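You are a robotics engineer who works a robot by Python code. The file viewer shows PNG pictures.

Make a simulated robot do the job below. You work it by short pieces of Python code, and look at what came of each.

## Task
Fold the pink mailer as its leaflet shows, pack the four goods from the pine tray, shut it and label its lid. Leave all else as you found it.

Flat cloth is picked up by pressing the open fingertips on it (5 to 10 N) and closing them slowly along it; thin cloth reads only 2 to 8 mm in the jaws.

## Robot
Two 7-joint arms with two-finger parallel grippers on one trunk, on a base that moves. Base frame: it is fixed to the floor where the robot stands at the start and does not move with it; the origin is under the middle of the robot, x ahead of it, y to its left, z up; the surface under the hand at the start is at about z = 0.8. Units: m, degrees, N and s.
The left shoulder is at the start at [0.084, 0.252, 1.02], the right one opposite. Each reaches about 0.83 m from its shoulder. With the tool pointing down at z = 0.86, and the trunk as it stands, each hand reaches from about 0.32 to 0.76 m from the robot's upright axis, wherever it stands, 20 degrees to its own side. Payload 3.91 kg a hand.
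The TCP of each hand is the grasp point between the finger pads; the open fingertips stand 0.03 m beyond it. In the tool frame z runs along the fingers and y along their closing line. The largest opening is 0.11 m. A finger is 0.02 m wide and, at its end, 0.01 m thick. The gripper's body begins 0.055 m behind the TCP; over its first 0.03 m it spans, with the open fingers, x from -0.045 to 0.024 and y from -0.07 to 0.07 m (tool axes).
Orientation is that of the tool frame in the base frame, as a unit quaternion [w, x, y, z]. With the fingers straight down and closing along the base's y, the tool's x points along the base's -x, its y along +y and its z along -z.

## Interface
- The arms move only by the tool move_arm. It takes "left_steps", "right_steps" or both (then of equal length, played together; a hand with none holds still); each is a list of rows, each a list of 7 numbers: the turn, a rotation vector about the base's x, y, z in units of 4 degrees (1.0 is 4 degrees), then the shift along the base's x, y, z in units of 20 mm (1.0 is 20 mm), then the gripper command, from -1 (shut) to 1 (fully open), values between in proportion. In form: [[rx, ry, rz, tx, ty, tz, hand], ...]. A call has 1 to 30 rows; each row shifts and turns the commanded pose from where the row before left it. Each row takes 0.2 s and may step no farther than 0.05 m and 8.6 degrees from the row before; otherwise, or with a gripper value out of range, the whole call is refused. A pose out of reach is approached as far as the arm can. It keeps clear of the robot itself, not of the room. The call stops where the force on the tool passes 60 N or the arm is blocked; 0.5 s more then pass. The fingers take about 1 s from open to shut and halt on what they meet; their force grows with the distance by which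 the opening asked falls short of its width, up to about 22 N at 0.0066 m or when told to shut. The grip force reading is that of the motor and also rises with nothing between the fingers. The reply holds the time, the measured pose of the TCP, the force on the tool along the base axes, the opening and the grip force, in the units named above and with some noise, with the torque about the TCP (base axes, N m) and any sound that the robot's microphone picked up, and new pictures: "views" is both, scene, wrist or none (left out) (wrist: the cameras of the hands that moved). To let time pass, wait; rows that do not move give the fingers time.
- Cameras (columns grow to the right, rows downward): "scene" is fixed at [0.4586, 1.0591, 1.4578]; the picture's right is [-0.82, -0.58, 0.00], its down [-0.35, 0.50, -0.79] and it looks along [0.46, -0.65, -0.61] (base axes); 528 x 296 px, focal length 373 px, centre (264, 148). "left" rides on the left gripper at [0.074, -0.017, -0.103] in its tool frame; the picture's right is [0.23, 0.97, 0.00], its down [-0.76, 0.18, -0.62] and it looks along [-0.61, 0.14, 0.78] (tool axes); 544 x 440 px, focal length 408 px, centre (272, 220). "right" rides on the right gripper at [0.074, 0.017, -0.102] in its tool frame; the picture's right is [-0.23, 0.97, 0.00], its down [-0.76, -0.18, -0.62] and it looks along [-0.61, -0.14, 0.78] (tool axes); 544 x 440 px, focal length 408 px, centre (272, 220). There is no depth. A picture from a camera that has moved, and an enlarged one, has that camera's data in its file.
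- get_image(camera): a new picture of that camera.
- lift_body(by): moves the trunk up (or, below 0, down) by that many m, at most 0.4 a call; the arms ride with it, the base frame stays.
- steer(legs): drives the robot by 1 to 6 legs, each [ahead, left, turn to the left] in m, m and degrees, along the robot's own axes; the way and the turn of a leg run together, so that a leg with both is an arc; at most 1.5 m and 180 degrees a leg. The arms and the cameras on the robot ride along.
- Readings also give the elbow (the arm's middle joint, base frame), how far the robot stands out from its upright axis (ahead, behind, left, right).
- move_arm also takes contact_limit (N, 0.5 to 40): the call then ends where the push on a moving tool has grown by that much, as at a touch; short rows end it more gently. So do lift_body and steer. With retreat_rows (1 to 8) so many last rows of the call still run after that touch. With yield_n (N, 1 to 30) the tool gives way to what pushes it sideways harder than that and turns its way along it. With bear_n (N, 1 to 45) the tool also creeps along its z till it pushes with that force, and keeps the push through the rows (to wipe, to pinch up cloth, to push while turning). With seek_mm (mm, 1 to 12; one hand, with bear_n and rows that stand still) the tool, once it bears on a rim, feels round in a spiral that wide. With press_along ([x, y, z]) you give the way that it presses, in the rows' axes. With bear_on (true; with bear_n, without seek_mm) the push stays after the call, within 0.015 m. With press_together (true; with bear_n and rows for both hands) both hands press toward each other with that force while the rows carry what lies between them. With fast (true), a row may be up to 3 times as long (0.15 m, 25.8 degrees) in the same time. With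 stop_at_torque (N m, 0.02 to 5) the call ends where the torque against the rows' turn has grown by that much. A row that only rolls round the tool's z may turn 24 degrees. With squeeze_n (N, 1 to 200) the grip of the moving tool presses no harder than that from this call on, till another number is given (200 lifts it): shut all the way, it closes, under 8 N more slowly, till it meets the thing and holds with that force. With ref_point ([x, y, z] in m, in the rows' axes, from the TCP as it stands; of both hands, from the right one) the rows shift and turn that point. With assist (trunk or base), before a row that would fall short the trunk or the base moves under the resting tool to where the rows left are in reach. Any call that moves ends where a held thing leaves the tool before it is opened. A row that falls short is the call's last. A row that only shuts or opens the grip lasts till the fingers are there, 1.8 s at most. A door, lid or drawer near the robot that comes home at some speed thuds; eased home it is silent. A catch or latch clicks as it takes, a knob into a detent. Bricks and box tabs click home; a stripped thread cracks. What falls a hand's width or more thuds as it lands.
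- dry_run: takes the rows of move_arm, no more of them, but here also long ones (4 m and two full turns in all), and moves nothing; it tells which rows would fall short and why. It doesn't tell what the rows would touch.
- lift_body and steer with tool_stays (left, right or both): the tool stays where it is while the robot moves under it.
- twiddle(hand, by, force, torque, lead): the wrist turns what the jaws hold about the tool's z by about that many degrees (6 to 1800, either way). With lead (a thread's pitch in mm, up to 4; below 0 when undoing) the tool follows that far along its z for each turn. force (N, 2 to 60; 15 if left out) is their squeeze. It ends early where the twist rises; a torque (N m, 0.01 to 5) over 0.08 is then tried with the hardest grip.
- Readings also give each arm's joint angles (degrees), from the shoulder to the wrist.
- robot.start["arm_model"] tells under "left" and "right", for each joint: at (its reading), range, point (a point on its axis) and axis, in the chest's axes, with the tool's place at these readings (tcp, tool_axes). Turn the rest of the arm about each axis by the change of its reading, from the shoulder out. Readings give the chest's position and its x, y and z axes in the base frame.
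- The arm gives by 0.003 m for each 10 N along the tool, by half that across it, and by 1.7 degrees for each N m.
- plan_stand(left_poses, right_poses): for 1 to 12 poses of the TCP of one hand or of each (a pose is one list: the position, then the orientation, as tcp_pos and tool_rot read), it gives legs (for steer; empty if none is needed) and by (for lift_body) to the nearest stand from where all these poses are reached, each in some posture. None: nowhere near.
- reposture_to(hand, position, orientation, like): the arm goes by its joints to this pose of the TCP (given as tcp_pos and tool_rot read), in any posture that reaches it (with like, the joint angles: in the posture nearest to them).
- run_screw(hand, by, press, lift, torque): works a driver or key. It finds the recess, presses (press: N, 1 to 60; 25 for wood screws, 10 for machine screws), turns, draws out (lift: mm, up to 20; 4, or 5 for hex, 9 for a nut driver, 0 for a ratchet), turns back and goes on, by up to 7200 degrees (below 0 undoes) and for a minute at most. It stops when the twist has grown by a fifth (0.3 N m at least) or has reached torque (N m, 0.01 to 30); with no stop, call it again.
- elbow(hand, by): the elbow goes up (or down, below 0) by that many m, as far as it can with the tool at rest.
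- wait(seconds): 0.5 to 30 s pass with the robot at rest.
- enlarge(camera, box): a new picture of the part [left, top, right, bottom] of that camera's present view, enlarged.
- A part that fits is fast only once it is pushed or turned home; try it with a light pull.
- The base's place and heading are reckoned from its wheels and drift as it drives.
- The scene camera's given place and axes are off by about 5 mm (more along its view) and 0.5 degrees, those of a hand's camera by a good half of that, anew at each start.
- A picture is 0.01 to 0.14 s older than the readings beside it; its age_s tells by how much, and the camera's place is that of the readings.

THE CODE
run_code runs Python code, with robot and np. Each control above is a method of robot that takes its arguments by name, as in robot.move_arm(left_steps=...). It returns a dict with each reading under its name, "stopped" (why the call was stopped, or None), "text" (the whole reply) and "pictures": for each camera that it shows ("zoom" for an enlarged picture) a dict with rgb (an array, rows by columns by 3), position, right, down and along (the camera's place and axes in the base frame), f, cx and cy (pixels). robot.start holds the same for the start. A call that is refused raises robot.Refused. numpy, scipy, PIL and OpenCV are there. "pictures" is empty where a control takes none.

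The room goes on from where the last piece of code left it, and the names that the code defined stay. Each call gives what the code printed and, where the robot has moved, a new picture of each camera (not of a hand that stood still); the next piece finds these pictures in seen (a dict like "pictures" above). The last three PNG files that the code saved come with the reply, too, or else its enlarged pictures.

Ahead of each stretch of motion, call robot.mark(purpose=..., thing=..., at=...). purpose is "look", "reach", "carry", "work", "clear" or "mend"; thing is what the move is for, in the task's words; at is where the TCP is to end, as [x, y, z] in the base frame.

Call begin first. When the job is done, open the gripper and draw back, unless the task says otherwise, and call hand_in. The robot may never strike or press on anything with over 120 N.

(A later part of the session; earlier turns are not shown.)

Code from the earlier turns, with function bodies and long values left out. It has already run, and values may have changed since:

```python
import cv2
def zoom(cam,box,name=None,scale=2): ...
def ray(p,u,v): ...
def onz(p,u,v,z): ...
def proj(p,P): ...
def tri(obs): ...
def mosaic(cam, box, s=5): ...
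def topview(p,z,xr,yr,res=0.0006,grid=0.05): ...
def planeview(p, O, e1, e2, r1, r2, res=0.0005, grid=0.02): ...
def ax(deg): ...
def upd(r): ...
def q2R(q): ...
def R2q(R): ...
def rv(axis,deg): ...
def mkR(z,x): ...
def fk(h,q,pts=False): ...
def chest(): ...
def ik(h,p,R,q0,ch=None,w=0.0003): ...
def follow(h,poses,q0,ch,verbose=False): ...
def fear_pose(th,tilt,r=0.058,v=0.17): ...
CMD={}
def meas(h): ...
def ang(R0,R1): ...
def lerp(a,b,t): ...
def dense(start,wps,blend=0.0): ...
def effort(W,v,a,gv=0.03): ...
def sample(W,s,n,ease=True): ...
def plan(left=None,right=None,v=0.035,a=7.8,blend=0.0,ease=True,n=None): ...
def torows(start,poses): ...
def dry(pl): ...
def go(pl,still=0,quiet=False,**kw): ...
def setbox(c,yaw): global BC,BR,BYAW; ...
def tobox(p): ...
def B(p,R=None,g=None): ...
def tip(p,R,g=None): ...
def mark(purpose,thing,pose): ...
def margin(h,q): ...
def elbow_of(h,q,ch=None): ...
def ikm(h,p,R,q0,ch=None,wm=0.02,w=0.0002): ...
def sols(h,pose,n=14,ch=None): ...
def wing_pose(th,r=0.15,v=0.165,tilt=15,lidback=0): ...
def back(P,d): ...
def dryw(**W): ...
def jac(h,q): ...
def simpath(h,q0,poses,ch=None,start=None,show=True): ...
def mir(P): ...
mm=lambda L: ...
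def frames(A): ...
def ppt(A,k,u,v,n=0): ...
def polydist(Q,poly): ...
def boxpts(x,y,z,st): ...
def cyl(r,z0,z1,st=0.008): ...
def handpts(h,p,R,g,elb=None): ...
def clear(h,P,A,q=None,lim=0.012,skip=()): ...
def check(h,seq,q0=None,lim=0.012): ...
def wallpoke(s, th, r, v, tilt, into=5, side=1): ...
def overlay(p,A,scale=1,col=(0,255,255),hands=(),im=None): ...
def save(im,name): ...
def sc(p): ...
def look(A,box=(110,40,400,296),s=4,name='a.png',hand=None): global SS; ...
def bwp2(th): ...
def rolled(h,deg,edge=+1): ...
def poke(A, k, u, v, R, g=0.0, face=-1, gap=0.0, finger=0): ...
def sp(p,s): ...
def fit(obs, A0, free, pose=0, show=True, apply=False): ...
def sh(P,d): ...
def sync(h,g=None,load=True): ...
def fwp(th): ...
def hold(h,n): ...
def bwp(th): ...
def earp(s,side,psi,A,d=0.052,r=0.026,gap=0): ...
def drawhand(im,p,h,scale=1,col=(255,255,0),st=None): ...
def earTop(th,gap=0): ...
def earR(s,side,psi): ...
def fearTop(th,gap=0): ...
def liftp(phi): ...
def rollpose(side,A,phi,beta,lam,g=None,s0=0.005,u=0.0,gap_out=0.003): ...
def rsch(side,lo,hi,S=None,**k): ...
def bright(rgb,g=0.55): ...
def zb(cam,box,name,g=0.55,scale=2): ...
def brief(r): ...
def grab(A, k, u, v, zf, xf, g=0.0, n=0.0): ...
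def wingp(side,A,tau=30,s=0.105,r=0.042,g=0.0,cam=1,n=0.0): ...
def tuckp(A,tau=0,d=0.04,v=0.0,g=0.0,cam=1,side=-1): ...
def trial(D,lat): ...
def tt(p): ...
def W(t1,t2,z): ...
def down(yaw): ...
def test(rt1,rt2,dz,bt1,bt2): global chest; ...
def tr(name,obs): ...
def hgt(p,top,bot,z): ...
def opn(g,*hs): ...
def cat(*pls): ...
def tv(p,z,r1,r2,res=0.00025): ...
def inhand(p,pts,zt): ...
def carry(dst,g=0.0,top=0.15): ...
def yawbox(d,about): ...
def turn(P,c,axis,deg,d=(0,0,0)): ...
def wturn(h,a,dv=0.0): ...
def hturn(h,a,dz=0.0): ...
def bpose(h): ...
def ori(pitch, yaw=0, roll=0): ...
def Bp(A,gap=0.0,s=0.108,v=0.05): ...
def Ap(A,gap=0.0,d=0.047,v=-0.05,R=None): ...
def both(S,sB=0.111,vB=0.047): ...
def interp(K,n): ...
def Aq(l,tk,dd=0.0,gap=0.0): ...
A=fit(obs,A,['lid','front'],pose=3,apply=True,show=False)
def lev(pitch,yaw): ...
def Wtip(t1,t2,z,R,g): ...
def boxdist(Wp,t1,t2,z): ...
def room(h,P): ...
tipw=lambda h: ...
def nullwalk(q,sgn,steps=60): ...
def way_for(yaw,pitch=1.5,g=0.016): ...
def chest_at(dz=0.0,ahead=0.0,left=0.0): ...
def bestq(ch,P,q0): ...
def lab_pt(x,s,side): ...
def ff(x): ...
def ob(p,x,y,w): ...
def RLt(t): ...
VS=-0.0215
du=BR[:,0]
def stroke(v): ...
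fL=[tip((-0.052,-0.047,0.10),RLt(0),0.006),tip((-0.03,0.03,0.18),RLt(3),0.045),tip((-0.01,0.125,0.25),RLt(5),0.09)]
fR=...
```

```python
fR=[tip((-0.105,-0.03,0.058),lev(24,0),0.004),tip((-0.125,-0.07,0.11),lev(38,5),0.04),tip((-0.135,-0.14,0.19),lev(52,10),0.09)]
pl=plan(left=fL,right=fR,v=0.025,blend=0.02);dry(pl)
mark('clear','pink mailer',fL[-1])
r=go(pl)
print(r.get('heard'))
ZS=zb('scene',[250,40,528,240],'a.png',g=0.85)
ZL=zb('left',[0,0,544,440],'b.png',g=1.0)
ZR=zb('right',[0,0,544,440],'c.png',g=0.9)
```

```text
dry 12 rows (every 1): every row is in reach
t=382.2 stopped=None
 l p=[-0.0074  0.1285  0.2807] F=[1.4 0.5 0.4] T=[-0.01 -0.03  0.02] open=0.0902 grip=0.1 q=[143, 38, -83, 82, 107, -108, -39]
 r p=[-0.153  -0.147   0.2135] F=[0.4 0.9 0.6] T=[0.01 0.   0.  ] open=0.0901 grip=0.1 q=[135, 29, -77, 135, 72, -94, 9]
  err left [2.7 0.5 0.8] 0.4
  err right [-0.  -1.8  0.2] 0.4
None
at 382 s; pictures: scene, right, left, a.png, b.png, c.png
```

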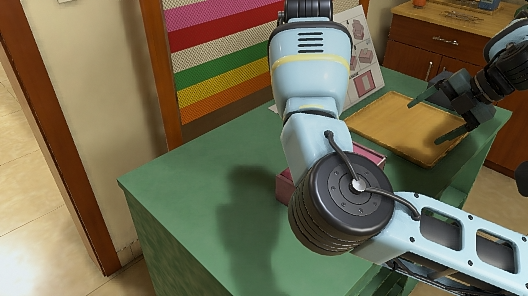

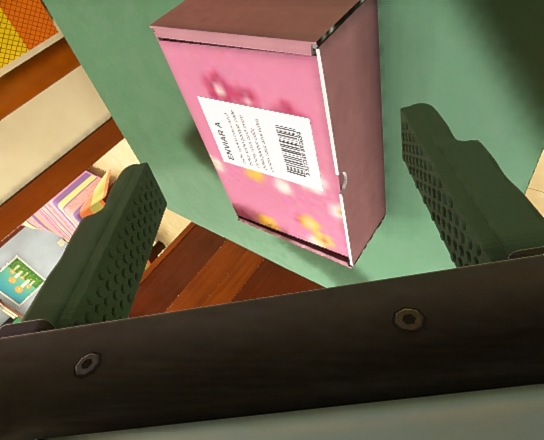

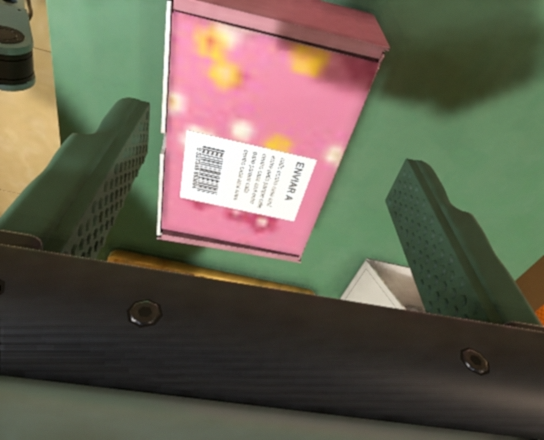

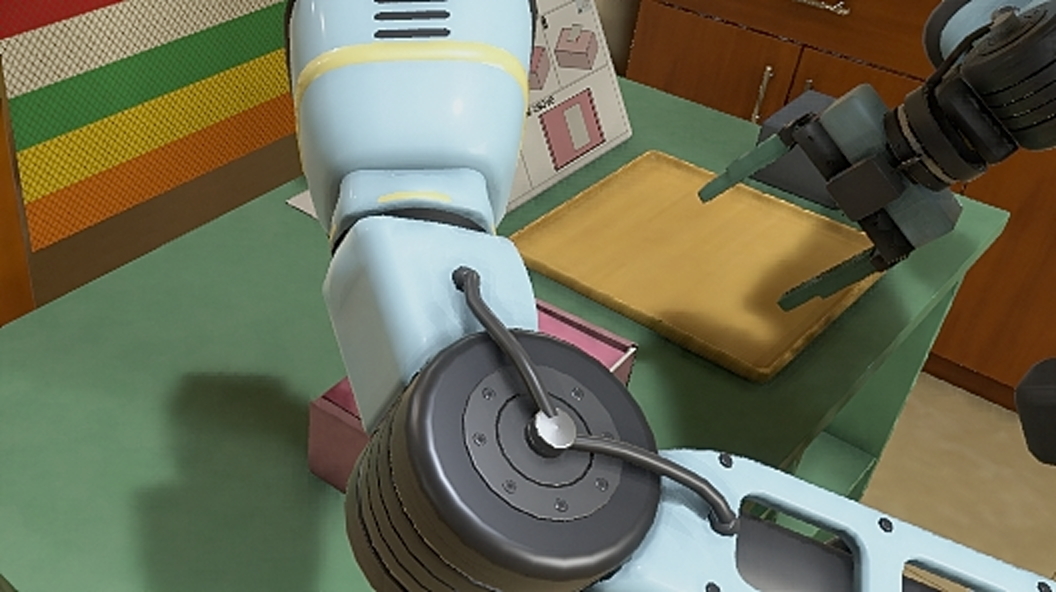

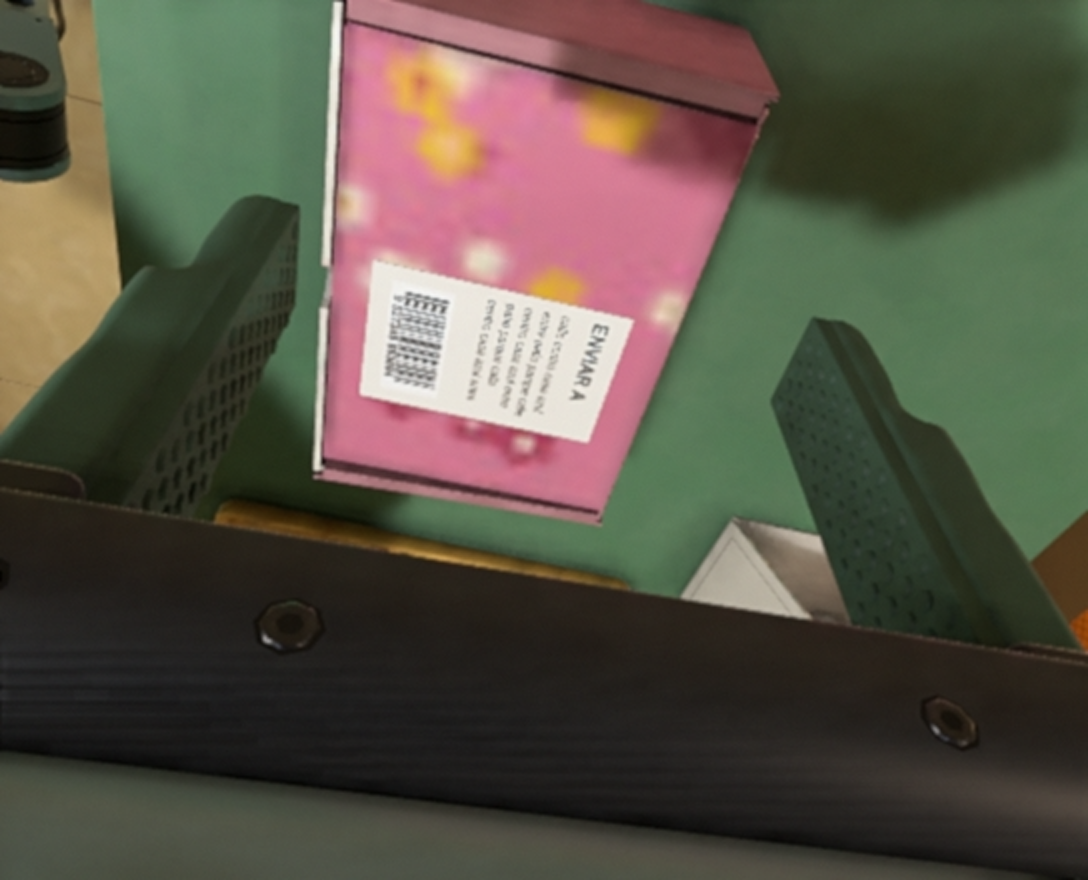

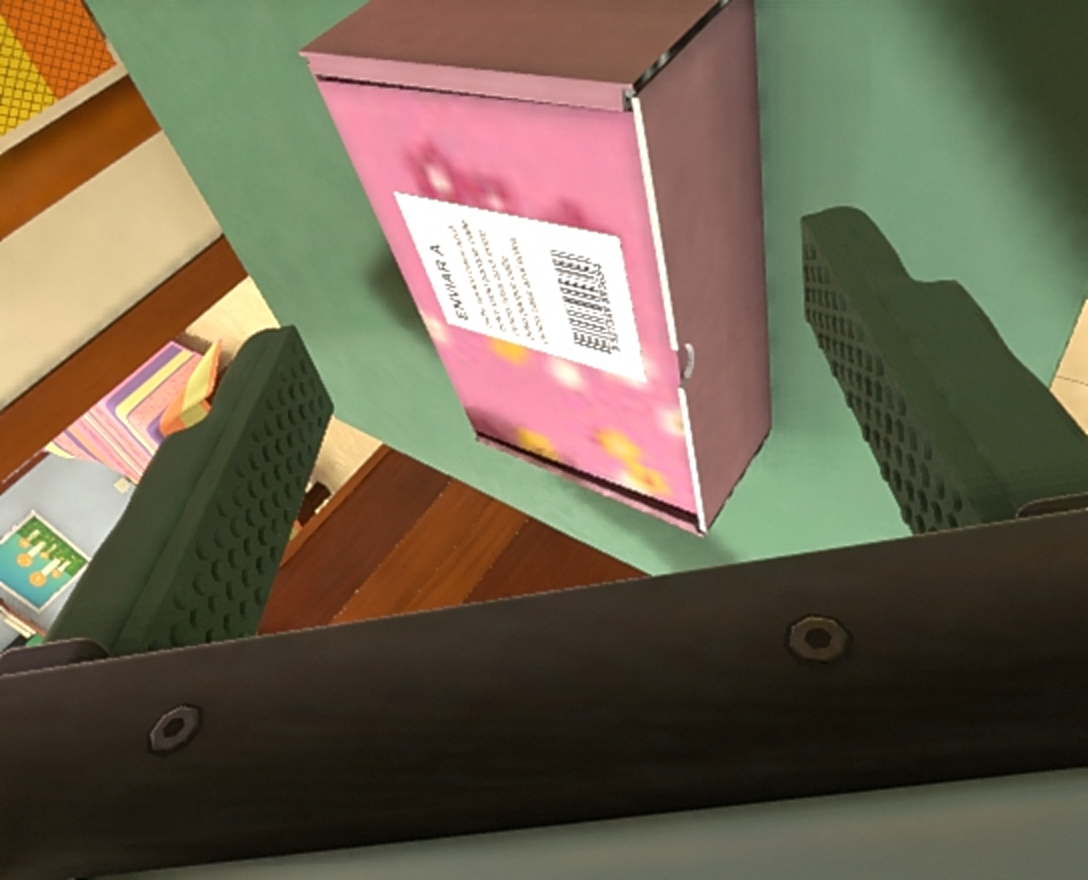

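```python
lid=np.array([ob(ZL,x,y,w) for x,y,w in ((347,24,.0755),(757,125,.078),(598,510,.078),(324,462,.0755))])[:,:2]
lab=np.array([ob(ZL,x,y,w) for x,y,w in ((373,261,.076),(634,320,.078),(588,442,.078),(360,395,.076))])[:,:2]
print(lid,lab,'offset',lab.mean(0)-lid.mean(0))
an=lambda q:np.degrees(np.arctan2(*((q[1]-q[0])+(q[2]-q[3]))[::-1]))
print('angle',an(lab)-an(lid),'label length',np.linalg.norm(lab[1]-lab[0]),np.linalg.norm(lab[2]-lab[3]))
s0=robot.start['pictures']['scene']['rgb'];s1=robot.get_image(camera='scene')['pictures']['scene']['rgb']
save(cv2.resize(np.vstack([s0,s1]),None,fx=2,fy=2,interpolation=cv2.INTER_CUBIC),'a.png')
_=zb('right',[130,0,410,280],'b.png',g=1.0)
```

```text
[[ -78.1  105.5]
 [  71.8  106.1]
 [  71.6 -112.7]
 [ -77.4 -114.7]] [[-61.8  13.8]
 [ 53.6  12.5]
 [ 53.1 -64.3]
 [-62.  -62.7]] offset [ -1.25  -21.225]
angle -1.219198218101912 label length 115.40732212472483 115.11112022736985
at 382 s; pictures: a.png, b.png
```

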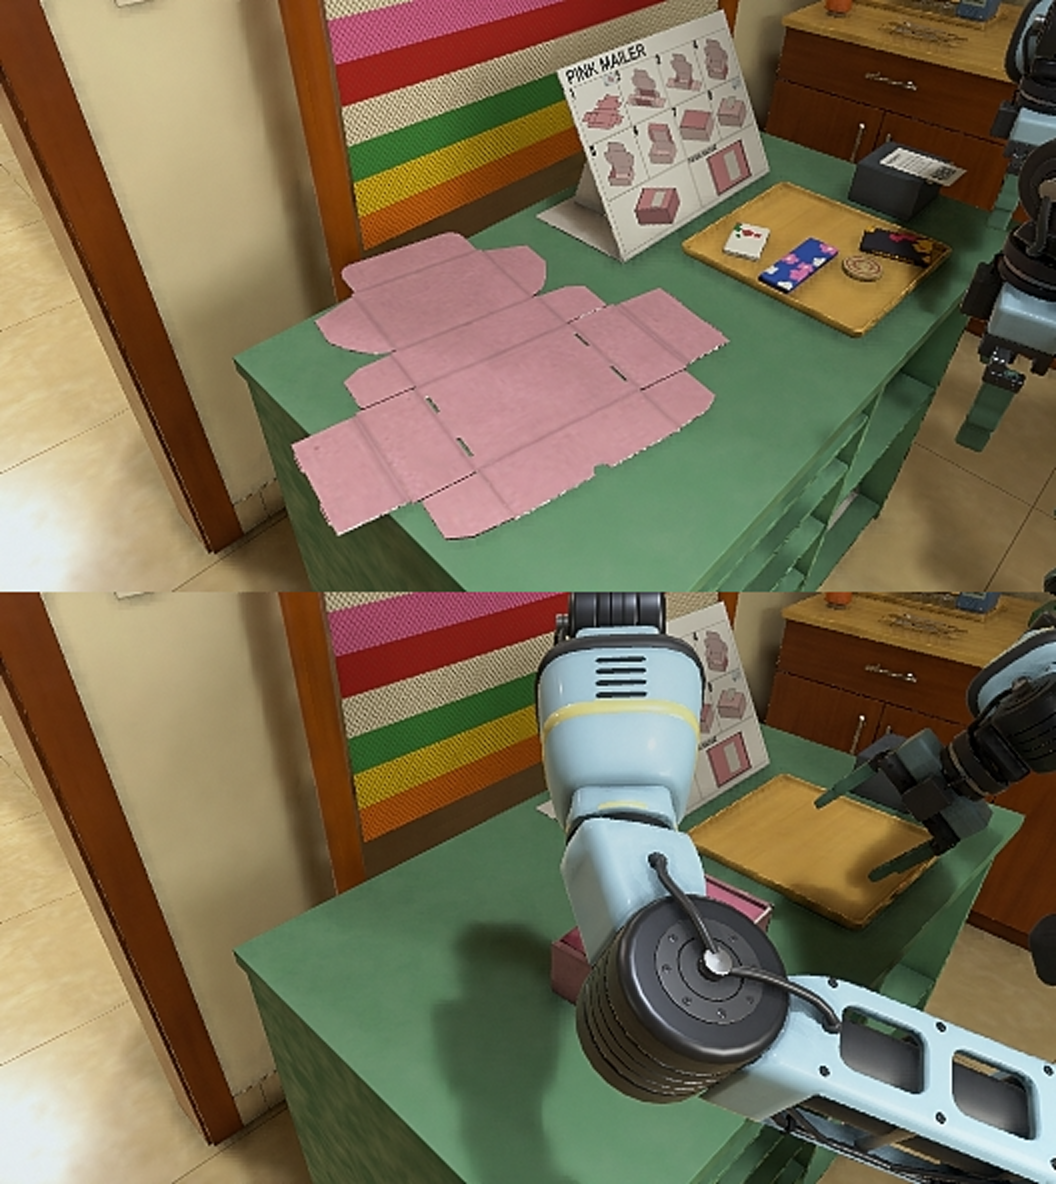

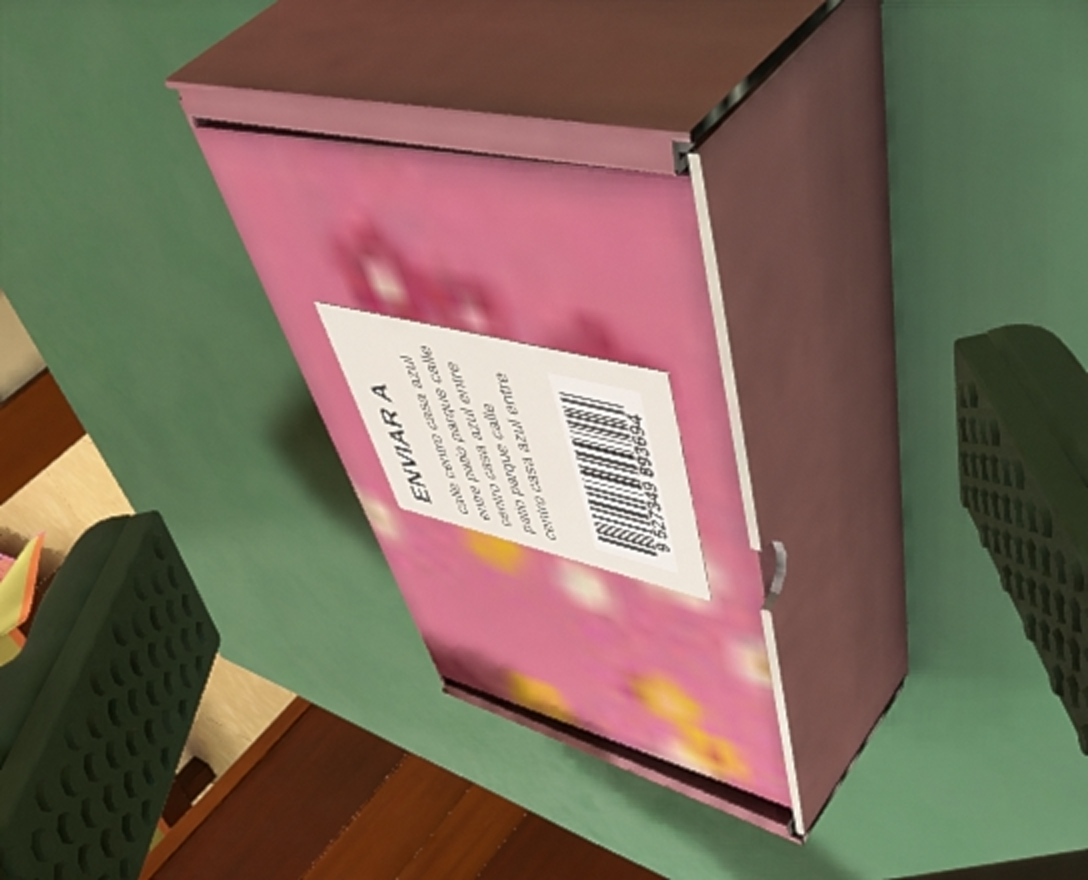

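Request:
hand_in()

```text
Handed in.
```

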